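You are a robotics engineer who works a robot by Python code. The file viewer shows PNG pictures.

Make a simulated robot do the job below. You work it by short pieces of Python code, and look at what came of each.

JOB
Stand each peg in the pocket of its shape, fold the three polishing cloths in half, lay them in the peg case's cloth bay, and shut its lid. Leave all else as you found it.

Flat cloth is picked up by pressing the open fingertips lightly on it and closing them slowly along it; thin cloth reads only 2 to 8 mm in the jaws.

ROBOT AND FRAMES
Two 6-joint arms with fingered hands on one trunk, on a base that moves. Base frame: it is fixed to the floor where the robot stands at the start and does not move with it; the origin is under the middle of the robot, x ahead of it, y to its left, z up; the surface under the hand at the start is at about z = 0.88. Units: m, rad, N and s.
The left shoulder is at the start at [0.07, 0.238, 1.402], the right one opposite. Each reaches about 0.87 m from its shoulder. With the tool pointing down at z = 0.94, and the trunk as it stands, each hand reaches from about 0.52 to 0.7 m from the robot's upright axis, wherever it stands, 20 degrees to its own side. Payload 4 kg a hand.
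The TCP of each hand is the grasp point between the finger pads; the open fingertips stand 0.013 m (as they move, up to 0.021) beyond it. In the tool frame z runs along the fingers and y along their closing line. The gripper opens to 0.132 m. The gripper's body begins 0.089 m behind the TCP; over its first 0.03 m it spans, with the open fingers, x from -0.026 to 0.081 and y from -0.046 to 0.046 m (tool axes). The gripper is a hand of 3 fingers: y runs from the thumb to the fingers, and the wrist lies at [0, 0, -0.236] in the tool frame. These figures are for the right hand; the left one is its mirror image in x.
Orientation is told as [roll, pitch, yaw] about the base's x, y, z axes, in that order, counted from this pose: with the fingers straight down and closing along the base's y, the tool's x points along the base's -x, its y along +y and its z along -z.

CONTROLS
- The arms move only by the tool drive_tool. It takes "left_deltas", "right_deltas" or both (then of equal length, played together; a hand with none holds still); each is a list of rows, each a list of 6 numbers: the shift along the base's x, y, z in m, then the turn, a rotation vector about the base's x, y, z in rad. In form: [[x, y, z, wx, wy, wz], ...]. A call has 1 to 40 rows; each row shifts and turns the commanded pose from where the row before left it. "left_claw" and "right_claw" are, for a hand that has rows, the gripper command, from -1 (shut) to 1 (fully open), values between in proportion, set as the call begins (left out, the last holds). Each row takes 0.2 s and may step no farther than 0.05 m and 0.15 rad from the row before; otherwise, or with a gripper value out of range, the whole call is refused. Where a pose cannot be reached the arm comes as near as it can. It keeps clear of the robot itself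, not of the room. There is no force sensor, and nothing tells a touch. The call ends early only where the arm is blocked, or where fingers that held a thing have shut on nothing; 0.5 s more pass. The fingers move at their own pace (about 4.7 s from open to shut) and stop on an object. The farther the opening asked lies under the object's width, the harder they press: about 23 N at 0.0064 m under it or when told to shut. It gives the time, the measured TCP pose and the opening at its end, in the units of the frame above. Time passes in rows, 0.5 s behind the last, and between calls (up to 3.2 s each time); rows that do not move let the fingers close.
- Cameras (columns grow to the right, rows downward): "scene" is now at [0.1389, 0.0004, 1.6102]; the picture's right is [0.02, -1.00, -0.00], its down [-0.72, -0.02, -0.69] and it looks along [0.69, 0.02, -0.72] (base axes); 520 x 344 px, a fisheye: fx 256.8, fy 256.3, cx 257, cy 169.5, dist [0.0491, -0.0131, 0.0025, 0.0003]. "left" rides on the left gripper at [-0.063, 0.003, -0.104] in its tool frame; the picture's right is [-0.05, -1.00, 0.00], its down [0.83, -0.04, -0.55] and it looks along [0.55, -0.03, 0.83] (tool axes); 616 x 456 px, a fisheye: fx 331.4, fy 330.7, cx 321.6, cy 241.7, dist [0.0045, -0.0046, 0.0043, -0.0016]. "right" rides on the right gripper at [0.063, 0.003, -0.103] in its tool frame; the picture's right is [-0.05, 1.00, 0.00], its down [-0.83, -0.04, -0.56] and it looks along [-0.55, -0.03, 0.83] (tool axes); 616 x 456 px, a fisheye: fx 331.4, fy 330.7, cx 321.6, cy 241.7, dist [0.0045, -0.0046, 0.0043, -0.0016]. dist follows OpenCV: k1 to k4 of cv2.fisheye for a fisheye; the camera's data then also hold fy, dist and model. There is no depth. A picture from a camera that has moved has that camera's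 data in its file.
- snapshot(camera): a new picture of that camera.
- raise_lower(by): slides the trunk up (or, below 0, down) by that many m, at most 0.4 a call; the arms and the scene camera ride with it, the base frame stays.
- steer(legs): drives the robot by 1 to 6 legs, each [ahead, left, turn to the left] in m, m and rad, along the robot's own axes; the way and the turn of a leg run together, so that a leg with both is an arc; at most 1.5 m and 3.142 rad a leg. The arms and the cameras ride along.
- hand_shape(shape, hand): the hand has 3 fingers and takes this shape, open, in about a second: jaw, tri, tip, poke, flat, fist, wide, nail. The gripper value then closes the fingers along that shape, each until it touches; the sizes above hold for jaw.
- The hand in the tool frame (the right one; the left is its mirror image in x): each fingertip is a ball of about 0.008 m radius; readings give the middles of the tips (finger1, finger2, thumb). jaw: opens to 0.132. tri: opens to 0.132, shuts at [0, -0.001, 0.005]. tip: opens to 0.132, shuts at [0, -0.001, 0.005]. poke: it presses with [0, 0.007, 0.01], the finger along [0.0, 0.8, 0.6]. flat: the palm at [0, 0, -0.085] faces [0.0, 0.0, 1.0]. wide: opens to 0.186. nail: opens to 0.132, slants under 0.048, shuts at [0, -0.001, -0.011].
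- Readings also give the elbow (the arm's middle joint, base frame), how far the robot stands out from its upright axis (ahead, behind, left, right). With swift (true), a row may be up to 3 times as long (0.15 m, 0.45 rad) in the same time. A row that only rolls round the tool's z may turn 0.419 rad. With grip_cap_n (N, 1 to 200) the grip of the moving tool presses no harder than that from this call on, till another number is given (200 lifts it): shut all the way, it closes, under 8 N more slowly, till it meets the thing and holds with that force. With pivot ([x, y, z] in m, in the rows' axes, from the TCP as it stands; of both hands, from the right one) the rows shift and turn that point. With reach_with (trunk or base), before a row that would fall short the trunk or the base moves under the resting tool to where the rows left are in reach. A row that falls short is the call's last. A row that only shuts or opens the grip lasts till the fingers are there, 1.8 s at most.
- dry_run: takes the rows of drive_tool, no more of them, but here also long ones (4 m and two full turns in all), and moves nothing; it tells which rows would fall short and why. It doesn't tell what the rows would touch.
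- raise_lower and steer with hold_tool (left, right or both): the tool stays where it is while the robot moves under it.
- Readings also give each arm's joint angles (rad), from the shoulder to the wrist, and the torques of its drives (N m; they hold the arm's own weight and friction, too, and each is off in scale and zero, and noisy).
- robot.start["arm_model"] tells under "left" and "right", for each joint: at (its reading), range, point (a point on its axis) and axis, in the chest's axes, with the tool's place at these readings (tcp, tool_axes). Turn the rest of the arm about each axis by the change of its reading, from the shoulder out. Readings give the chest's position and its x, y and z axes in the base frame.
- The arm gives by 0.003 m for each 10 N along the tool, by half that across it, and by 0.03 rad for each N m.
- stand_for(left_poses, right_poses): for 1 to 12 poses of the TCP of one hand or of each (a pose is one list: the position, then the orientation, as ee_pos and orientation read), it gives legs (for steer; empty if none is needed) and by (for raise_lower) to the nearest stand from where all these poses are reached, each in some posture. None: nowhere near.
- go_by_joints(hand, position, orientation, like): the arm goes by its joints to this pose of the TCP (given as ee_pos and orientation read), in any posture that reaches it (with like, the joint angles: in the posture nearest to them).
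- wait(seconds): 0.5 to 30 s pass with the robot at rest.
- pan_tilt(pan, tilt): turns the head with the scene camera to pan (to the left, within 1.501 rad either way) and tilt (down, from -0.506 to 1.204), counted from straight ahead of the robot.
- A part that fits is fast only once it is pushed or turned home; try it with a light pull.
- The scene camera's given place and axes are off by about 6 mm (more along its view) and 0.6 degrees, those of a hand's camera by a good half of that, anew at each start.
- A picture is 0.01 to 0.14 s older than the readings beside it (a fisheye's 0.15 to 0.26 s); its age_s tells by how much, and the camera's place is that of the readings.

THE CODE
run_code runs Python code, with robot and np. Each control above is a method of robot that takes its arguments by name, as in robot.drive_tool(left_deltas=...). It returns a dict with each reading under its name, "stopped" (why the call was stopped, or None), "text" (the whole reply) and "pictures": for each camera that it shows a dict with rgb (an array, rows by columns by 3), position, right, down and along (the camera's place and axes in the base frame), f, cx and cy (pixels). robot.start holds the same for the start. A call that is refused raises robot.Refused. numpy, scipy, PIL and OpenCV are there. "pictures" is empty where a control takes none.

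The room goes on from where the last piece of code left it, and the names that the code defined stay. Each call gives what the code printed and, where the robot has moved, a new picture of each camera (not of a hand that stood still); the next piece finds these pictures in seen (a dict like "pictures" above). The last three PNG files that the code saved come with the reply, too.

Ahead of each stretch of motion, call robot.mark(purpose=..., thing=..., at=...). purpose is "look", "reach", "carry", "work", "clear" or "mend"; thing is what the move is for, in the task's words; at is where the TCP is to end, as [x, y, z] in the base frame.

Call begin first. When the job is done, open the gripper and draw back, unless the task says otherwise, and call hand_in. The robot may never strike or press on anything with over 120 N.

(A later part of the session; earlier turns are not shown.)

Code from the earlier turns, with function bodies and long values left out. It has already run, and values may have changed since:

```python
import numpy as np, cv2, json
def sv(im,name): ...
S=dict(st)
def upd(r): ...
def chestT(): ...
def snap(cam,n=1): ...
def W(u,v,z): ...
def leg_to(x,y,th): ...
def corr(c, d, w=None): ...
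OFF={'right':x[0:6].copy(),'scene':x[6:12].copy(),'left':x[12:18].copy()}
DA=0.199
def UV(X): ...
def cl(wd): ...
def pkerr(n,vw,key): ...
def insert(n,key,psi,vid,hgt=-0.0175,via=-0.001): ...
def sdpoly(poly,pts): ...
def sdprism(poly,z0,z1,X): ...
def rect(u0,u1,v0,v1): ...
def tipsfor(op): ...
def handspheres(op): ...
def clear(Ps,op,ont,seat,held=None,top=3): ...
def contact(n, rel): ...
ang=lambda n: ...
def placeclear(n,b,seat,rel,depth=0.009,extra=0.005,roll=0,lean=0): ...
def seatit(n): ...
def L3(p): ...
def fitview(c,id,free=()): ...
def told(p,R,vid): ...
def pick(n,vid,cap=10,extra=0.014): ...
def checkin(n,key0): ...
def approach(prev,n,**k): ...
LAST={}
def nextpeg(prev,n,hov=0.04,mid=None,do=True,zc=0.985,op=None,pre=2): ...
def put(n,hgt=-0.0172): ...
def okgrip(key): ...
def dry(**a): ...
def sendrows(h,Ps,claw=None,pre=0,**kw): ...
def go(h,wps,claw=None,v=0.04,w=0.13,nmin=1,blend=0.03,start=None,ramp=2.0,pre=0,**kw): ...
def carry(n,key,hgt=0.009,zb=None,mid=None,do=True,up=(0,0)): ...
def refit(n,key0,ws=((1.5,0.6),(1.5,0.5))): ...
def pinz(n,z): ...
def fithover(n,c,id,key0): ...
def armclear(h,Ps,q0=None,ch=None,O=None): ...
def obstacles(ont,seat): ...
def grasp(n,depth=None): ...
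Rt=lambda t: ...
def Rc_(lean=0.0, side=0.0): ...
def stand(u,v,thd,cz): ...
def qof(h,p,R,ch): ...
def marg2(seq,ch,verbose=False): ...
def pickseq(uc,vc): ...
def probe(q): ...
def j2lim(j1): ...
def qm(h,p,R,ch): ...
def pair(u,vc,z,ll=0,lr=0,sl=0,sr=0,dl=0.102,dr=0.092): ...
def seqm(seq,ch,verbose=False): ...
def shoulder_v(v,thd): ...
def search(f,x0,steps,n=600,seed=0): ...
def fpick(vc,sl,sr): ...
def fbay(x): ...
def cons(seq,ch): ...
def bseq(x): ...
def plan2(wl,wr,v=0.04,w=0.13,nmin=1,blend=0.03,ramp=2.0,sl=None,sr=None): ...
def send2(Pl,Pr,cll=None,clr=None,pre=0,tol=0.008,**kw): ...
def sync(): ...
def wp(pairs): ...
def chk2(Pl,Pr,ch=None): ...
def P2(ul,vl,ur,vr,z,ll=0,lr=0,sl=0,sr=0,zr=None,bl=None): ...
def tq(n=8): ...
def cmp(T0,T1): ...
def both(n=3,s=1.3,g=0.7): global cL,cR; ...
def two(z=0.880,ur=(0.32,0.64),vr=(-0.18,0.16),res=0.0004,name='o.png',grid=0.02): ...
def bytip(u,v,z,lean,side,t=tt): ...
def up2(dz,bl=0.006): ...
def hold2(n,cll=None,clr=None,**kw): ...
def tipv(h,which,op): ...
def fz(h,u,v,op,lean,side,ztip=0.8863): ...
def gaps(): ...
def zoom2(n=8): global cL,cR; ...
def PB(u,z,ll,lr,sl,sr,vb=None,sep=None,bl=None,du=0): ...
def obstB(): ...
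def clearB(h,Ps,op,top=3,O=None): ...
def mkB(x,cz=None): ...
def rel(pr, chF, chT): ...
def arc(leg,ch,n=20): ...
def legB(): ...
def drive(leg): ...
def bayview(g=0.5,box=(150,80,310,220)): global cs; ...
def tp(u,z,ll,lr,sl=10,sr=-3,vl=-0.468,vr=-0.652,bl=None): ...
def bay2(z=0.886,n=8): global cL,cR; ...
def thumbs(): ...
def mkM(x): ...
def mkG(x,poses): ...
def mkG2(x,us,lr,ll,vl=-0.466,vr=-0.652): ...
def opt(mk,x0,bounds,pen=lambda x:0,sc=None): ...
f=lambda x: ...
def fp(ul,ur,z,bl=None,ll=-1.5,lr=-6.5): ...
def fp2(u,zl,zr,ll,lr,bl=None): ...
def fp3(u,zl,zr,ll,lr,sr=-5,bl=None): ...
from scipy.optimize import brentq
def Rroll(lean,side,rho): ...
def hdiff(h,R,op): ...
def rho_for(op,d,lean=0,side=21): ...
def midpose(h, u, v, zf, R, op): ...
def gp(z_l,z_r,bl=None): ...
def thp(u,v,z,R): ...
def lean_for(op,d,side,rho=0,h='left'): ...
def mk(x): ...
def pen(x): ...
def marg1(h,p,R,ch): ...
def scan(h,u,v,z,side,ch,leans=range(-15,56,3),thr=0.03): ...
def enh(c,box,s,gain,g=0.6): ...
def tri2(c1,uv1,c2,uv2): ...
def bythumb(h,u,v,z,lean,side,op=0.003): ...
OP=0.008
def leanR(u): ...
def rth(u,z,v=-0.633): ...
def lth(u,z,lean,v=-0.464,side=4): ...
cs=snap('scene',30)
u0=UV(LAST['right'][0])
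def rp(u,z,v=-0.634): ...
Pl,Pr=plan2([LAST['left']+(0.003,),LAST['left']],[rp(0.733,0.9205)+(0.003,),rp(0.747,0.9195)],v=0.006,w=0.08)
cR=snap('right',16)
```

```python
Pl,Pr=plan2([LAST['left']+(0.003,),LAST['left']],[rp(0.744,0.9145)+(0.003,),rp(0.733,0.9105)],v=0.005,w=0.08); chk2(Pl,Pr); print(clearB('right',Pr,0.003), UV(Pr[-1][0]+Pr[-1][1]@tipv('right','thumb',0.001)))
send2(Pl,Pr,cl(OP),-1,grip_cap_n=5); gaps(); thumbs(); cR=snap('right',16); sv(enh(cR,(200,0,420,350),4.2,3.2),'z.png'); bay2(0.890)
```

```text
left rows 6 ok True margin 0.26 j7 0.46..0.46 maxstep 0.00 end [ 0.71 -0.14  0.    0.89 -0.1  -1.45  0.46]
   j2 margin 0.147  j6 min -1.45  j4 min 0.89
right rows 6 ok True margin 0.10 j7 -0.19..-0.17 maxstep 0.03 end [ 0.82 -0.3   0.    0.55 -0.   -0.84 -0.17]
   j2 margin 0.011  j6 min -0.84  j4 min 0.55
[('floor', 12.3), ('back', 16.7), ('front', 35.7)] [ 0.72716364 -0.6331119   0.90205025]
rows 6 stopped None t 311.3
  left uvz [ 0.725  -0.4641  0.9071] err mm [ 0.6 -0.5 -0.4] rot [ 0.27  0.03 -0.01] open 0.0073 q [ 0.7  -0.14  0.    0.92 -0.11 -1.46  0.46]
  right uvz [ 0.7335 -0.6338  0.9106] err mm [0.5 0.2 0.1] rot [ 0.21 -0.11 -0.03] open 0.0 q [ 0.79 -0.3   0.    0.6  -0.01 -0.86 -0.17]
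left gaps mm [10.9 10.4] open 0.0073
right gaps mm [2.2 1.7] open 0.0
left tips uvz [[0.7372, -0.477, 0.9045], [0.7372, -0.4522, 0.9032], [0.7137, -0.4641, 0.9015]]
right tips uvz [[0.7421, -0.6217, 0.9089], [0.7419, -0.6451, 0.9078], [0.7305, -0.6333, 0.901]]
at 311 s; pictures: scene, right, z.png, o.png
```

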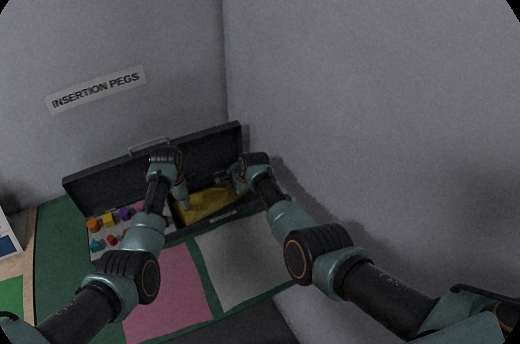

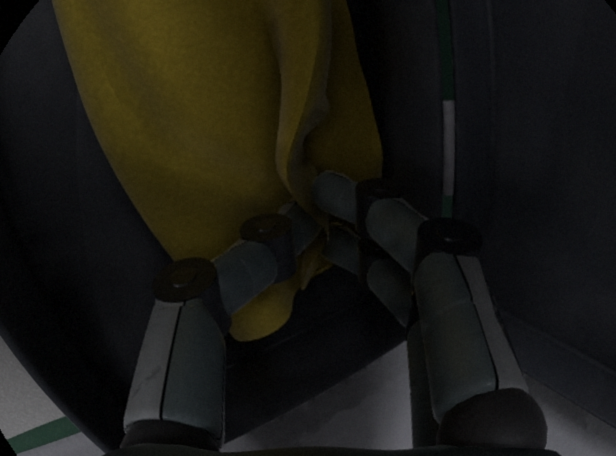

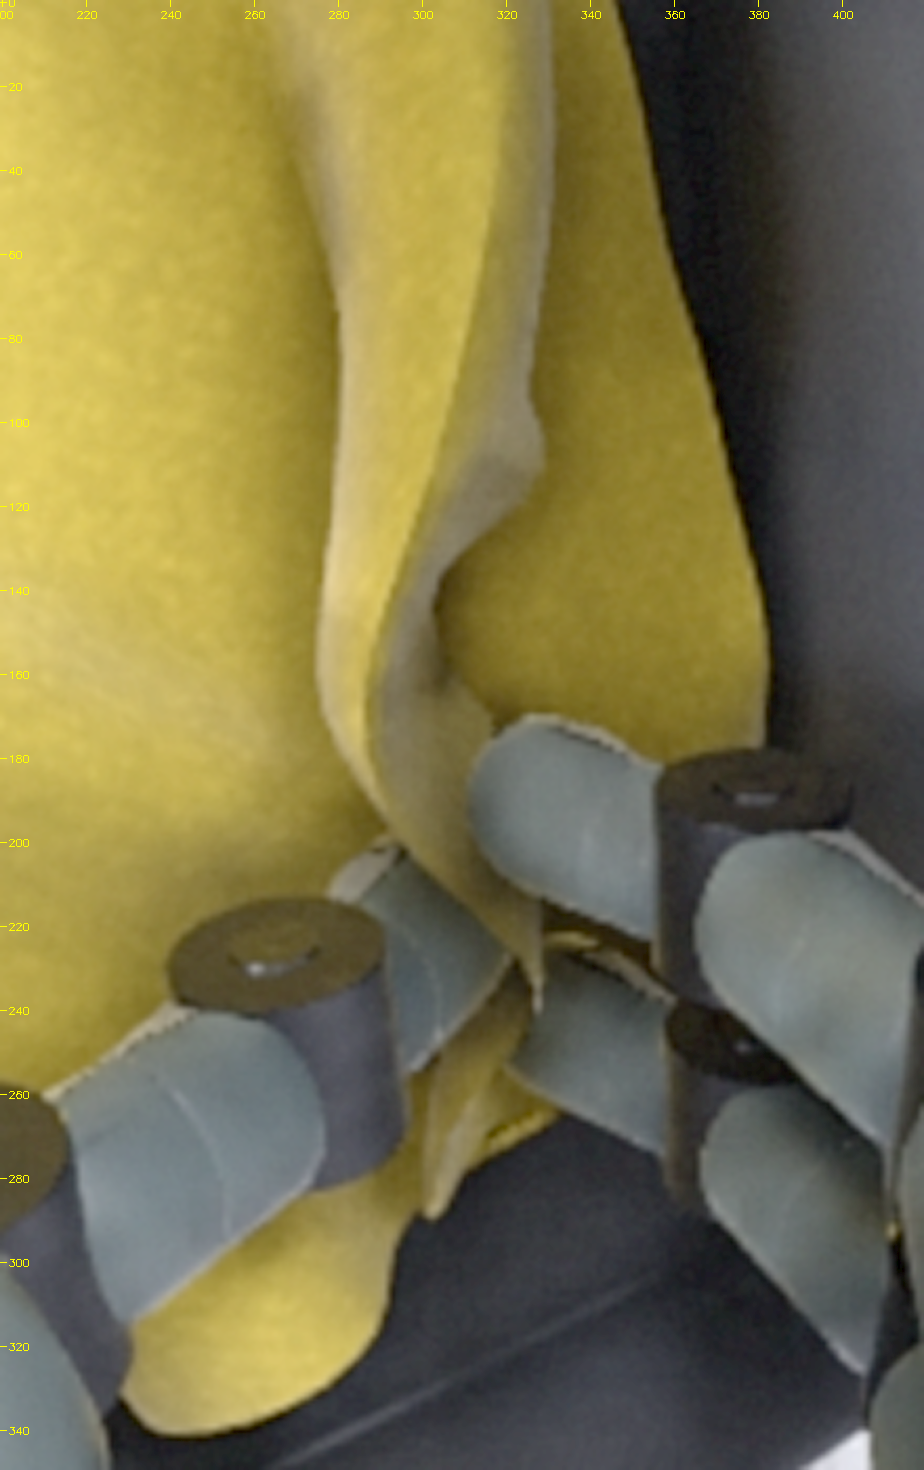

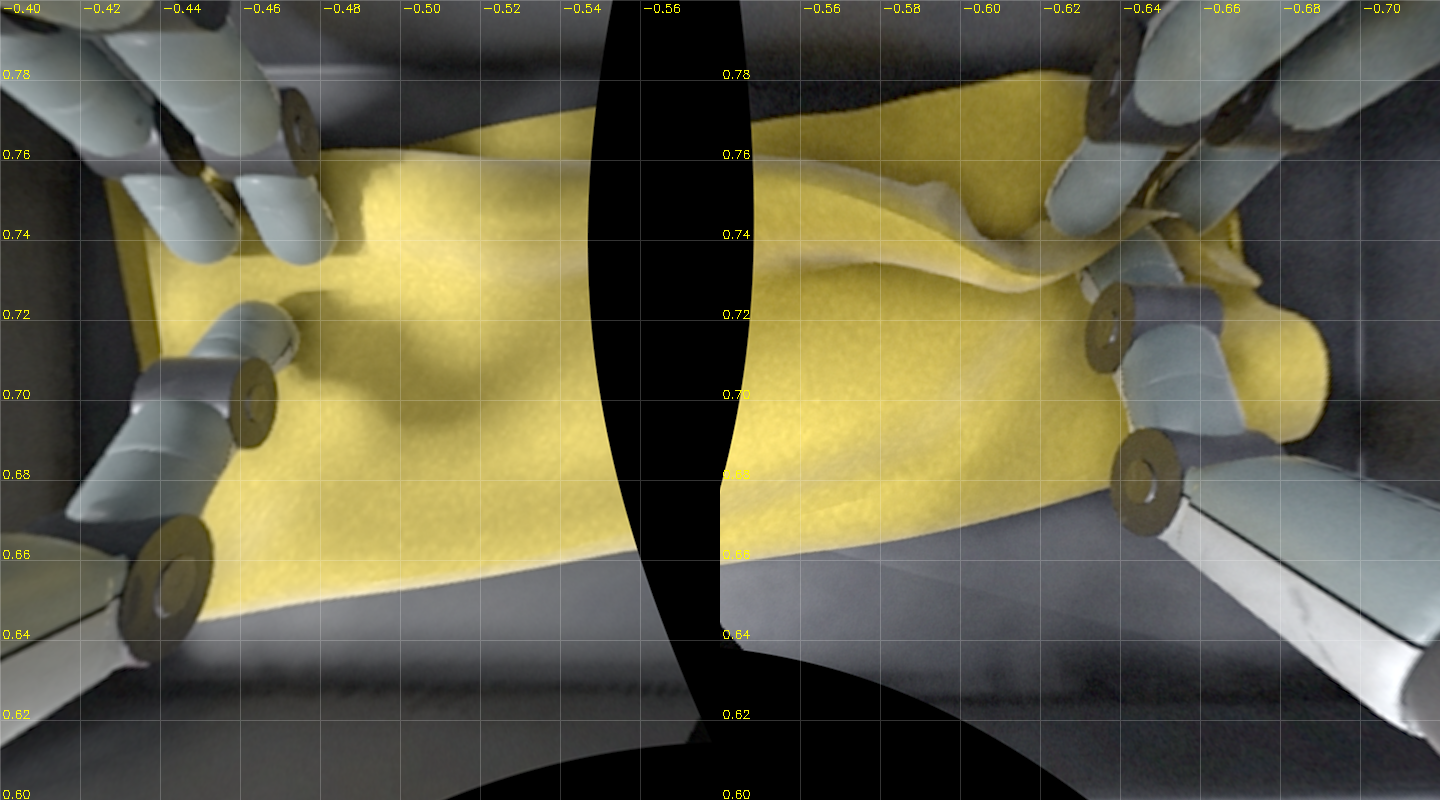

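```python
Pl,Pr=plan2([LAST['left']],[rp(0.711,0.9085)],v=0.005,w=0.08); chk2(Pl,Pr); print(clearB('right',Pr,0.003), UV(Pr[-1][0]+Pr[-1][1]@tipv('right','thumb',0.001)))
send2(Pl,Pr,cl(OP),-1,grip_cap_n=5); gaps(); thumbs(); cR=snap('right',16); sv(enh(cR,(200,0,460,350),4,3.2),'z.png'); bay2(0.890)
```

```text
left rows 7 ok True margin 0.26 j7 0.46..0.46 maxstep 0.00 end [ 0.71 -0.14  0.    0.9  -0.1  -1.45  0.46]
   j2 margin 0.147  j6 min -1.45  j4 min 0.90
right rows 7 ok True margin 0.10 j7 -0.17..-0.15 maxstep 0.03 end [ 0.84 -0.3   0.    0.56 -0.03 -1.   -0.15]
   j2 margin 0.016  j6 min -1.00  j4 min 0.55
[('floor', 11.3), ('front', 19.1), ('back', 28.2)] [ 0.70406922 -0.63320247  0.90091197]
rows 7 stopped None t 313.0
  left uvz [ 0.725  -0.4641  0.9071] err mm [ 0.6 -0.5 -0.4] rot [ 0.27  0.03 -0.01] open 0.0073 q [ 0.7  -0.14  0.    0.92 -0.11 -1.46  0.46]
  right uvz [ 0.7116 -0.6336  0.9087] err mm [0.6 0.4 0.2] rot [-0.08 -0.08 -0.19] open 0.0 q [ 0.81 -0.3   0.    0.61 -0.04 -1.02 -0.14]
left gaps mm [10.9 10.4] open 0.0073
right gaps mm [2.2 1.7] open 0.0
left tips uvz [[0.7372, -0.477, 0.9045], [0.7372, -0.4522, 0.9032], [0.7137, -0.4641, 0.9015]]
right tips uvz [[0.7197, -0.6213, 0.9058], [0.7197, -0.6448, 0.9048], [0.7073, -0.6331, 0.8996]]
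at 313 s; pictures: scene, right, z.png, o.png
```

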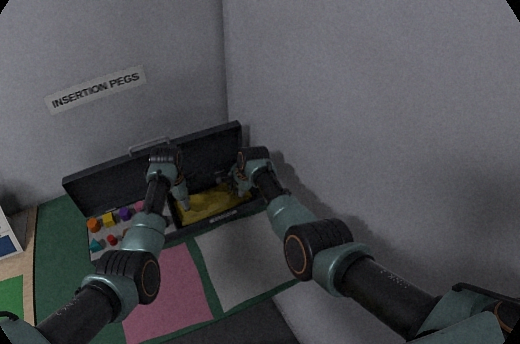

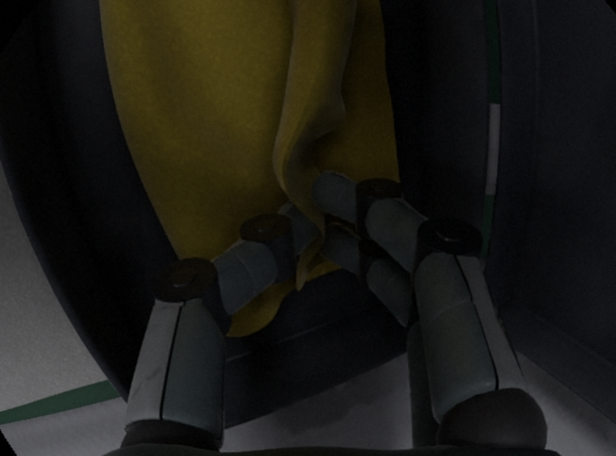

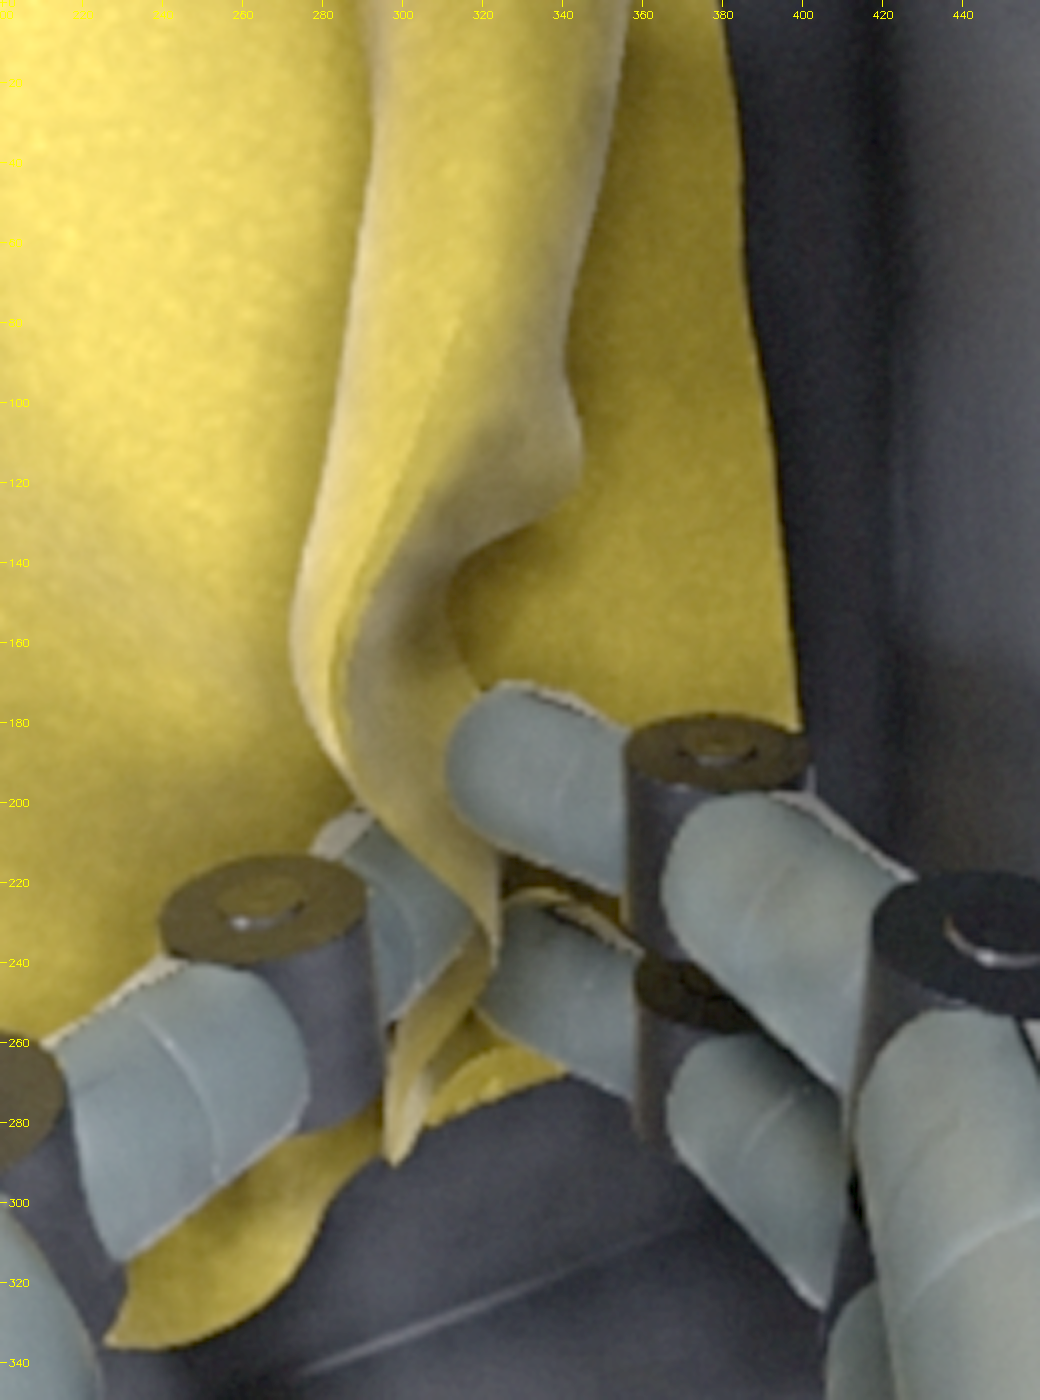

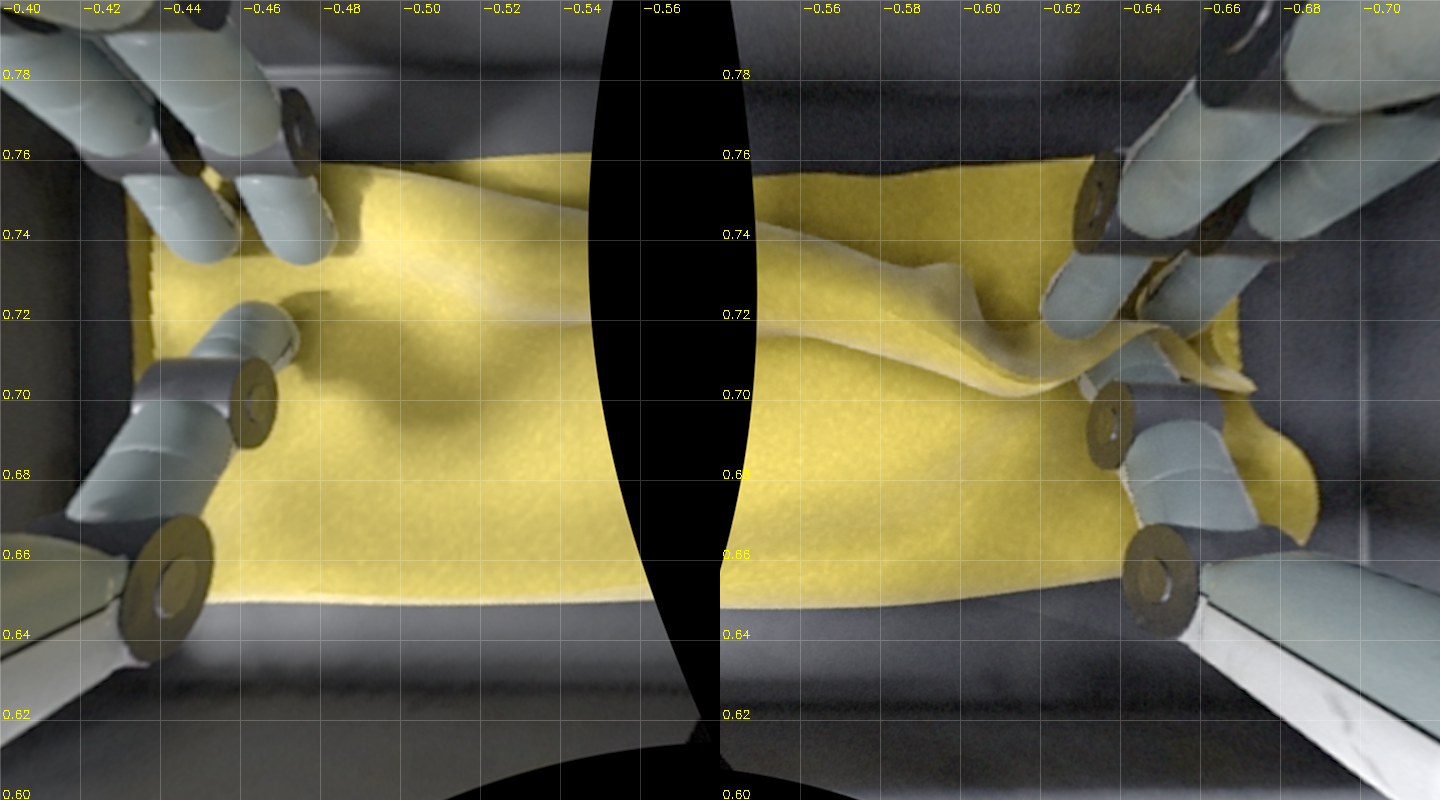

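```python
Pl,Pr=plan2([LAST['left']],[rp(0.720,0.9125)],nmin=5,w=0.08); chk2(Pl,Pr); print(clearB('right',Pr,0.016), UV(Pr[-1][0]+Pr[-1][1]@tipv('right','thumb',0.016)))
send2(Pl,Pr,cl(OP),cl(0.016),grip_cap_n=5); gaps(); thumbs(); cR=snap('right',16); sv(enh(cR,(200,0,460,350),4,3.2),'z.png'); bay2(0.890)
```

```text
left rows 5 ok True margin 0.26 j7 0.46..0.46 maxstep 0.00 end [ 0.71 -0.14  0.    0.9  -0.1  -1.45  0.46]
   j2 margin 0.147  j6 min -1.45  j4 min 0.90
right rows 5 ok True margin 0.10 j7 -0.15..-0.15 maxstep 0.01 end [ 0.83 -0.3   0.    0.56 -0.02 -0.96 -0.15]
   j2 margin 0.018  j6 min -1.00  j4 min 0.56
[('floor', 8.6), ('front', 16.8), ('back', 35.6)] [ 0.70677677 -0.63280752  0.90115434]
rows 5 stopped None t 314.4
  left uvz [ 0.725  -0.464   0.9072] err mm [ 0.7 -0.4 -0.3] rot [ 0.27  0.03 -0.01] open 0.0073 q [ 0.7  -0.14  0.    0.92 -0.11 -1.46  0.46]
  right uvz [ 0.72   -0.633   0.9121] err mm [-0.   1.  -0.4] rot [ 0.01  0.05 -0.01] open 0.0172 q [ 0.81 -0.3   0.    0.61 -0.04 -0.98 -0.15]
left gaps mm [10.9 10.4] open 0.0073
right gaps mm [19.6 20.1] open 0.0172
left tips uvz [[0.7372, -0.4769, 0.9046], [0.7372, -0.4521, 0.9033], [0.7138, -0.464, 0.9016]]
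right tips uvz [[0.7361, -0.6212, 0.9162], [0.7364, -0.6452, 0.9137], [0.7059, -0.6313, 0.9003]]
at 314 s; pictures: scene, right, z.png, o.png
```

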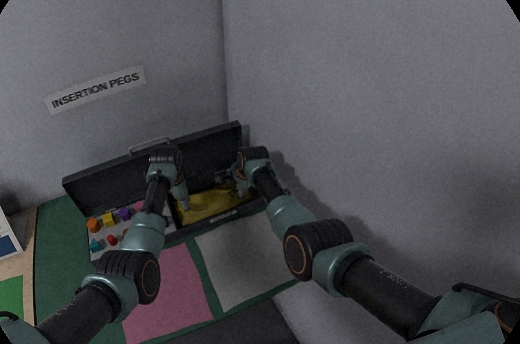

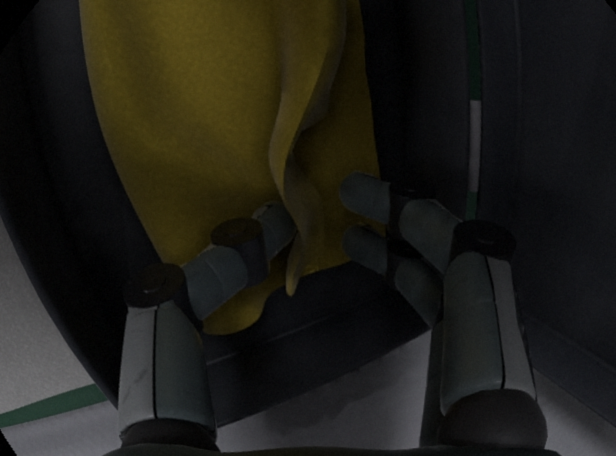

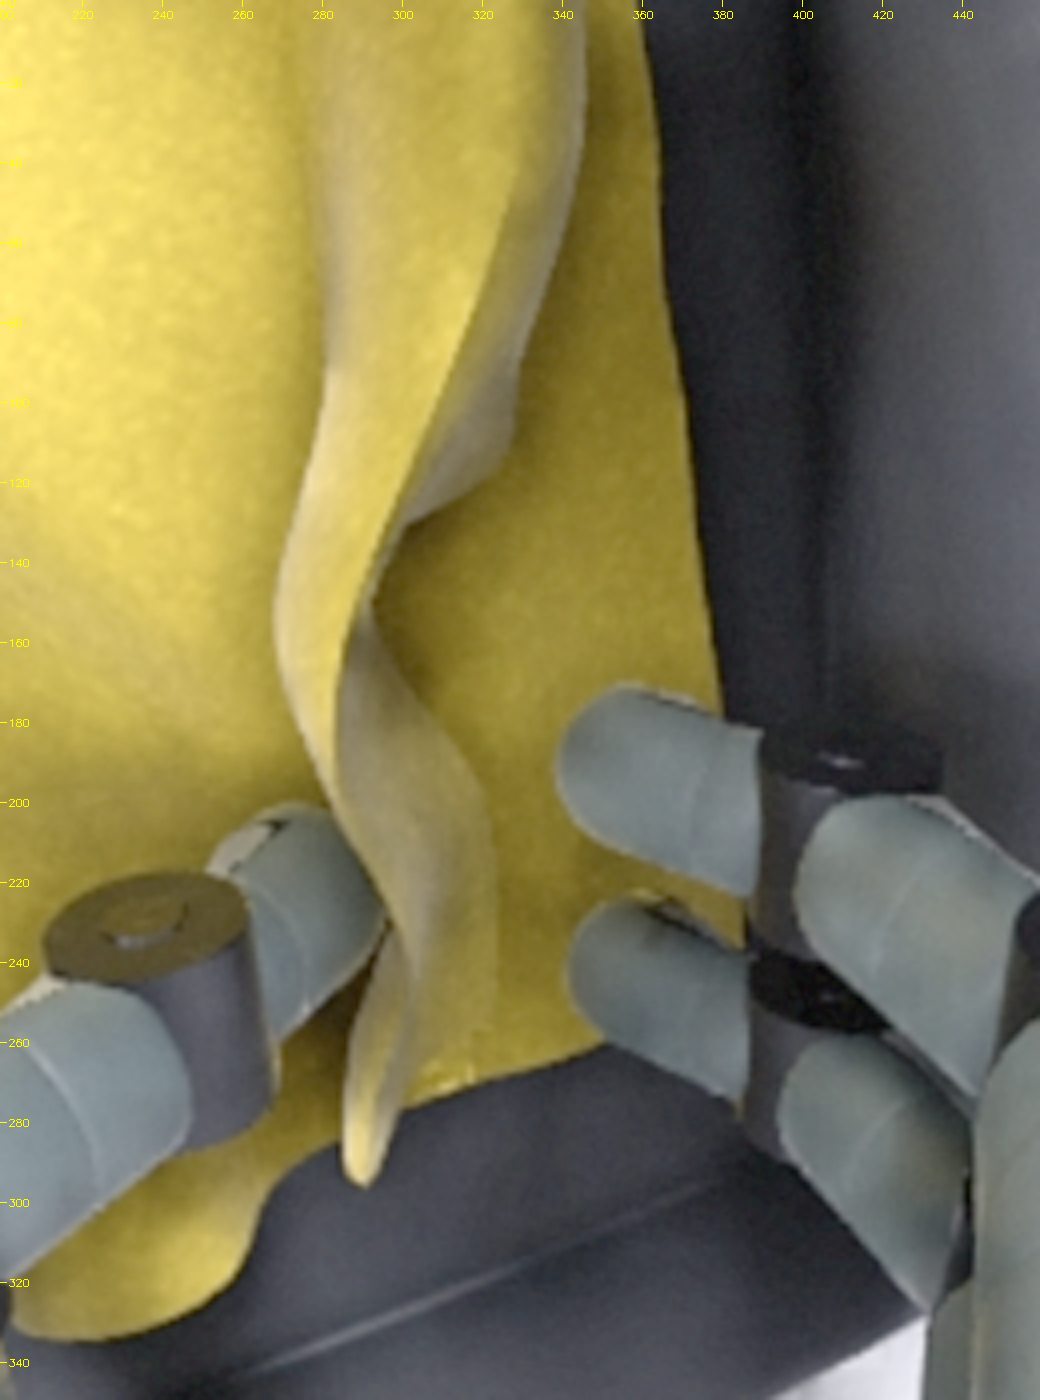

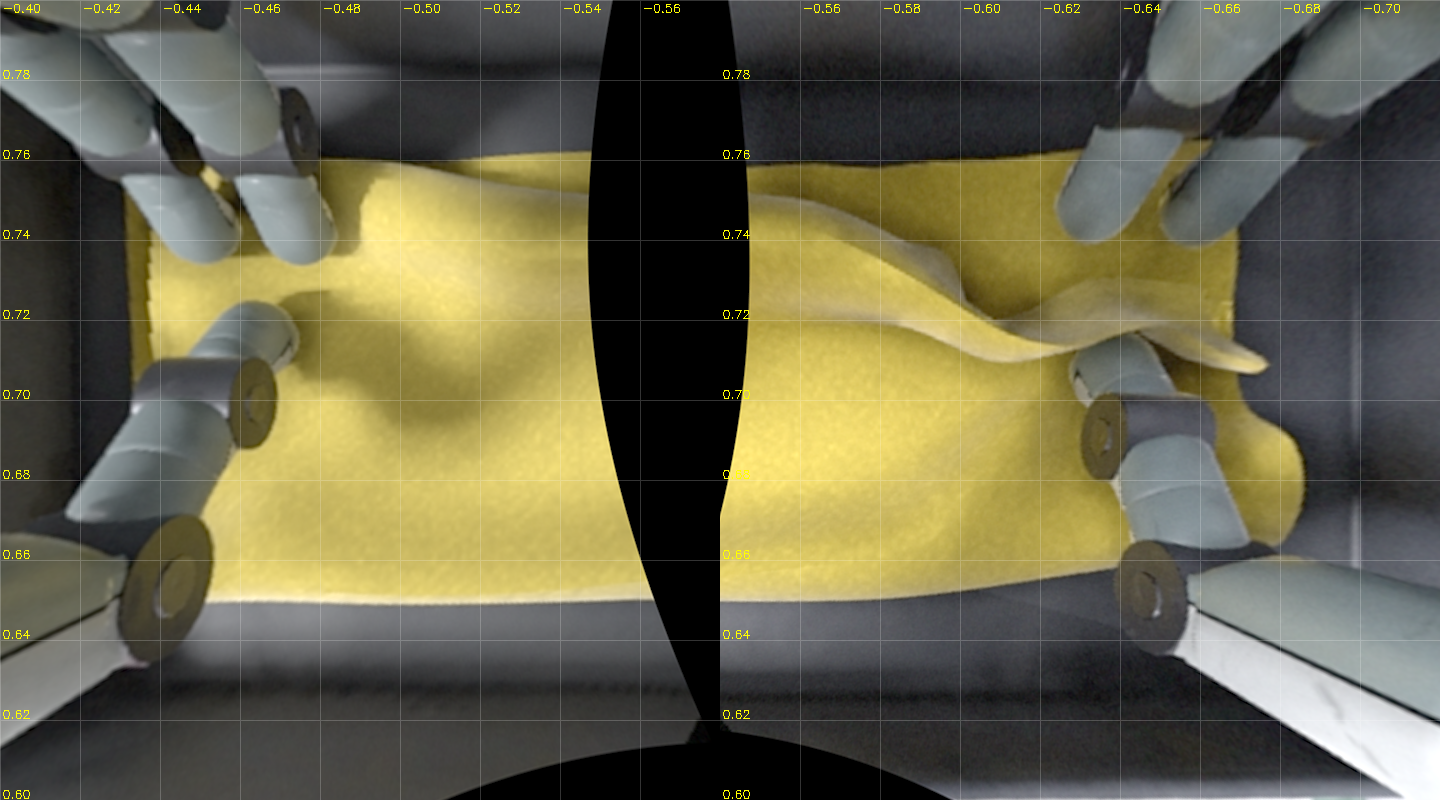

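```python
ch=chestT(); print(np.round(UV(ch[0]),3))
def spreadL(ut,uf,v,side,lean,zf=0.897):
    op=uf-ut-0.017
    rho=brentq(lambda r:hdiff('left',Rroll(lean,side,r),op)+0.0005,-45,45); R=Rroll(lean,side,rho)
    return (W(uf,v,zf)-R@tipv('left','outer',op),R),rho,op
for dz in(0,-0.04,-0.07):
  c2=(ch[0]+[0,0,dz],ch[1])
  for side in(20,28,35):
    out=[]
    for uf in(0.718,0.755):
        best=max(((marg1('left',*spreadL(0.675,uf,-0.632,side,l)[0],c2),l) for l in range(-4,16,2)))
        out.append((round(best[0],3),best[1],round(spreadL(0.675,uf,-0.632,side,best[1])[1],1)))
    print(dz,side,out)
for su_ in(0.135,0.145,0.155):
  for cz_ in(1.31,1.34):
    c2=stand(su_,-0.38,-19.5,cz_)
    print(su_,cz_,[np.round(cons([{'left':LAST['left'],'right':(W(u,-0.635,0.904),Rc_(0,-3))}],c2)[3:],3).tolist() for u in(0.697,0.715)])
```

```text
[ 0.063 -0.382  1.38 ]
0 20 [(np.float64(-0.007), 14, -12.7), (-0.2, 14, -22.2)]
0 28 [(np.float64(0.026), 10, 1.7), (-0.2, 14, -13.7)]
0 35 [(np.float64(0.044), 10, 5.0), (np.float64(0.012), 14, -8.7)]
-0.04 20 [(np.float64(0.014), 8, 0.7), (-0.2, 14, -22.2)]
-0.04 28 [(np.float64(0.041), 6, 8.9), (np.float64(0.027), 12, -10.5)]
-0.04 35 [(np.float64(0.073), 4, 13.4), (np.float64(0.056), 10, -3.5)]
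-0.07 20 [(np.float64(0.025), 4, 11.1), (np.float64(0.003), 14, -22.2)]
-0.07 28 [(np.float64(0.063), 2, 16.3), (np.float64(0.045), 8, -3.7)]
-0.07 35 [(np.float64(0.086), 2, 16.2), (np.float64(0.072), 8, -0.8)]
0.135 1.31 [[-0.004, 0.147, 0.122], [0.027, 0.19, 0.053]]
0.135 1.34 [[0.007, 0.194, 0.085], [0.043, 0.248, 0.017]]
0.145 1.31 [[-0.022, 0.129, 0.16], [0.01, 0.165, 0.091]]
0.145 1.34 [[-0.012, 0.173, 0.123], [0.022, 0.214, 0.055]]
0.155 1.31 [[-0.039, 0.113, 0.198], [-0.008, 0.144, 0.129]]
0.155 1.34 [[-0.029, 0.156, 0.16], [0.003, 0.19, 0.093]]
at 314 s; pictures: none, as the robot has not moved
```

```python
for op in(0.016,0.026,0.034,0.045,0.055,0.064,0.08): print(op,np.round(tipsfor(op),4).tolist())
chN=stand(0.125,-0.380,-19.5,1.32); x0,y0,hd=S['robot x, y, heading']; su,sv_=UV(np.array([x0,y0,0]))[:2]; th=np.degrees(hd-DA); cz=S['chest position'][2]; chNow=stand(su,sv_,th,cz); print(su,sv_,th,cz)
tgt=P2(0.705,-0.475,0.700,-0.636,0.935,0,0,16,-3)
pre=rel(tgt,chN,chNow); print({h:np.round(UV(pre[h][0]),3) for h in pre}, np.round(cons([tgt],chN),3))
for u,op in((0.697,0.027),(0.7155,0.064)):
    P=(W(u,-0.636,0.903),Rc_(0,-3)); print(np.round(cons([{'left':tgt['left'],'right':P}],chN)[3:],3),clearB('right',[P],op))
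```

```text
0.016 [[0.012, 0.0157, 0.005], [-0.012, 0.0157, 0.0055], [0.0, -0.017, 0.004]]
0.026 [[0.012, 0.0207, 0.005], [-0.012, 0.0207, 0.0055], [0.0, -0.022, 0.004]]
0.034 [[0.012, 0.0247, 0.005], [-0.012, 0.0247, 0.0055], [0.0, -0.026, 0.004]]
0.045 [[0.012, 0.0302, 0.005], [-0.012, 0.0302, 0.0055], [0.0, -0.0315, 0.004]]
0.055 [[0.012, 0.0352, 0.005], [-0.012, 0.0352, 0.0055], [0.0, -0.0365, 0.004]]
0.064 [[0.012, 0.0397, 0.005], [-0.012, 0.0397, 0.0055], [0.0, -0.041, 0.004]]
0.08 [[0.012, 0.0477, 0.005], [-0.012, 0.0477, 0.0055], [0.0, -0.049, 0.004]]
0.05750030725162719 -0.37955785417504995 -20.855663742761966 1.3805
{'left': array([ 0.635, -0.488,  0.996]), 'right': array([ 0.626, -0.649,  0.996])} [0.053 0.075 0.454 0.014 0.145 0.094]
[0.019 0.187 0.071] [('floor', 7.7), ('front', 25.4), ('back', 37.6)]
[ 0.058  0.253 -0.   ] [('floor', 7.7), ('back', 11.0), ('front', 36.3)]
at 314 s; pictures: none, as the robot has not moved
```

```python
seq=[P2(0.715,-0.466,0.708,-0.636,0.940,10,21,6,-6,zr=0.945,bl=0.015),P2(0.635,-0.480,0.626,-0.648,1.005,-2,-2,16,-4)]
Pl,Pr=plan2(*wp(seq),v=0.025,w=0.13); chk2(Pl,Pr); print(clearB('left',Pl,0.026),clearB('right',Pr,0.026))
robot.mark(purpose='mend',thing='yellow polishing cloth (spread the ridge at its right end flat)',at=[float(v) for v in W(0.697,-0.636,0.903)])
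send2(Pl,Pr,cl(0.026),cl(0.027),grip_cap_n=8); bayview(0.55,(150,130,300,250)); bay2(0.890)
```

```text
left rows 8 ok True margin 0.09 j7 0.44..0.49 maxstep 0.12 end [ 0.55 -0.16  0.    1.46  0.14 -1.92  0.49]
   j2 margin 0.078  j6 min -1.92  j4 min 0.89
right rows 8 ok True margin 0.08 j7 -0.15..-0.13 maxstep 0.14 end [ 0.93 -0.32  0.    0.77 -0.12 -1.77 -0.13]
   j2 margin 0.012  j6 min -1.77  j4 min 0.56
[('floor', 11.3), ('back', 17.1), ('board', 29.0)] [('floor', 9.7), ('front', 22.9), ('room', 27.5)]
rows 8 stopped None t 316.6
  left uvz [ 0.6361 -0.4802  1.0048] err mm [ 1.1 -0.2 -0.2] rot [ 0.2  -0.07  0.13] open 0.0248 q [ 0.54 -0.16  0.    1.48  0.13 -1.93  0.49]
  right uvz [ 0.6263 -0.6476  1.0053] err mm [0.3 0.4 0.3] rot [ 0.05 -0.22 -0.2 ] open 0.0271 q [ 0.91 -0.32  0.    0.81 -0.13 -1.78 -0.13]
at 317 s; pictures: scene, right, left, h.png, s.png, o.png
```

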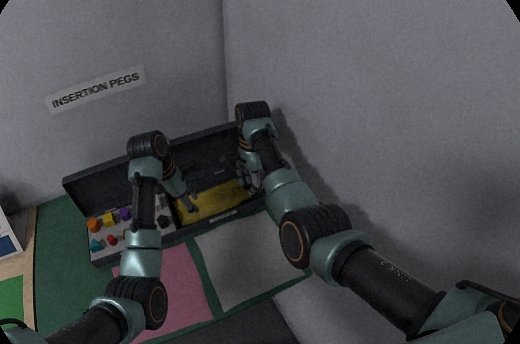

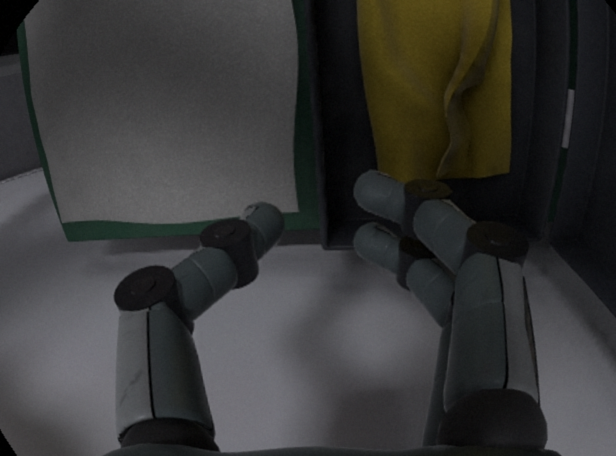

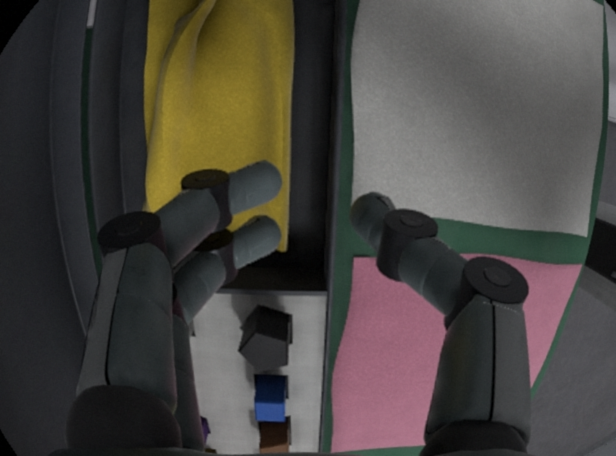

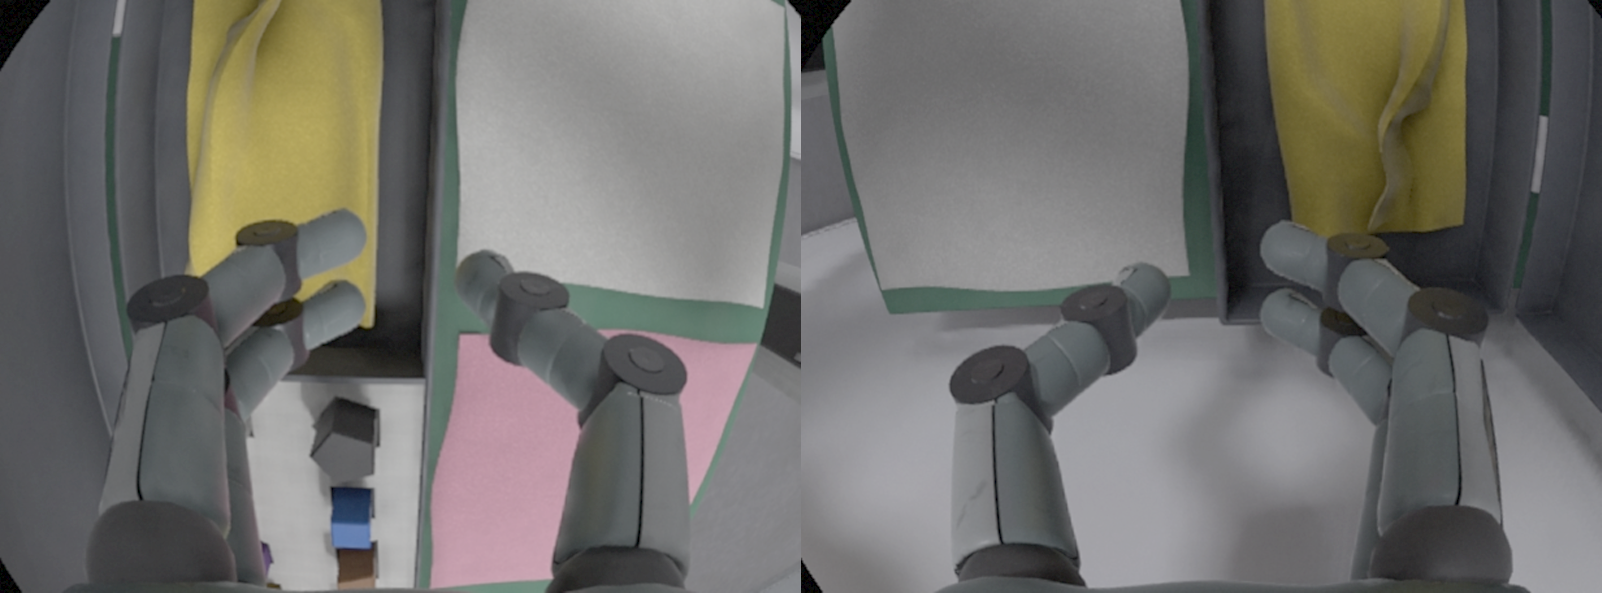

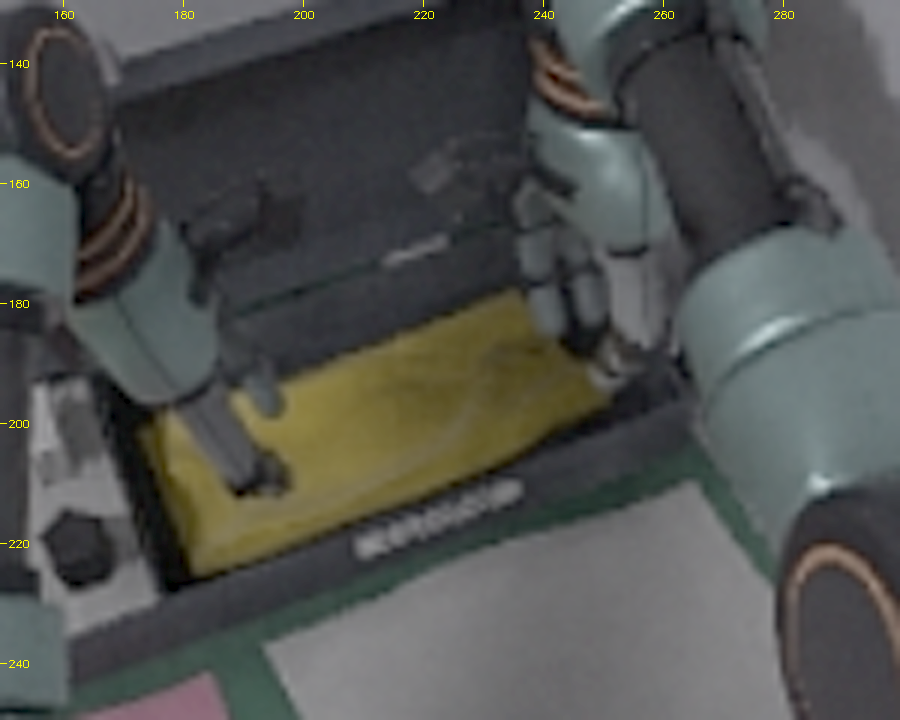

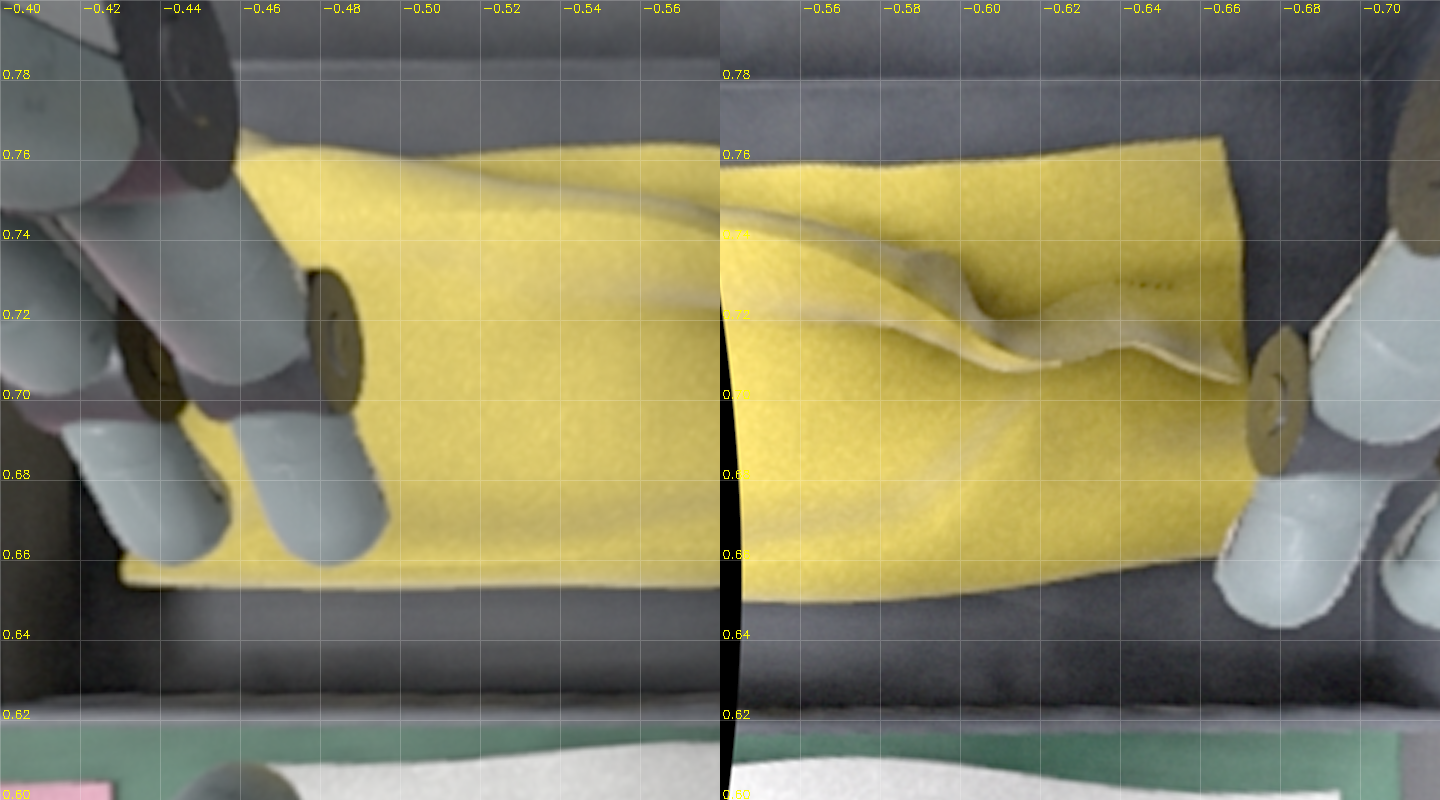

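```python
t=W(0.131,-0.380,0); leg=leg_to(t[0],t[1],DA+np.radians(-19.4)); print(leg)
chN=stand(0.131,-0.380,-19.4,1.317); rd=rel(LAST,chNow,chN); print({h:np.round(UV(rd[h][0]),3) for h in rd},[clearB(h,[rd[h]],0.027) for h in rd])
drive([leg])
r=upd(robot.raise_lower(by=1.317-S['chest position'][2])); print(r['stopped'],S['t'],S['chest position']); sync(); thumbs()
both(4,1.3,0.55); bay2(0.890)
```

```text
[0.06916487067382861, 0.024877933841775172, 0.025406125113100114]
{'left': array([ 0.711, -0.466,  0.941]), 'right': array([ 0.706, -0.634,  0.941])} [[('board', 36.1), ('lidtop', 36.7), ('back', 37.8)], [('lidtop', 38.1), ('room', 41.8), ('back', 42.8)]]
stopped None t 318.3 stand [ 0.1312 -0.3814  0.    ] theta -19.82
  left [ 0.7129 -0.468   1.005 ] 0.0248 [ -1.9 -15.8 -77.2]
  right [ 0.7065 -0.6355  1.0049] 0.0271 [ -1.8   4.  -77.4]
None 319.7 [0.2096, -0.3492, 1.3173]
left tips uvz [[0.7331, -0.481, 0.9402], [0.7328, -0.4581, 0.9334], [0.69, -0.4699, 0.9401]]
right tips uvz [[0.7273, -0.6239, 0.9376], [0.7271, -0.6473, 0.9359], [0.683, -0.6363, 0.939]]
at 320 s; pictures: scene, right, left, h.png, o.png
```

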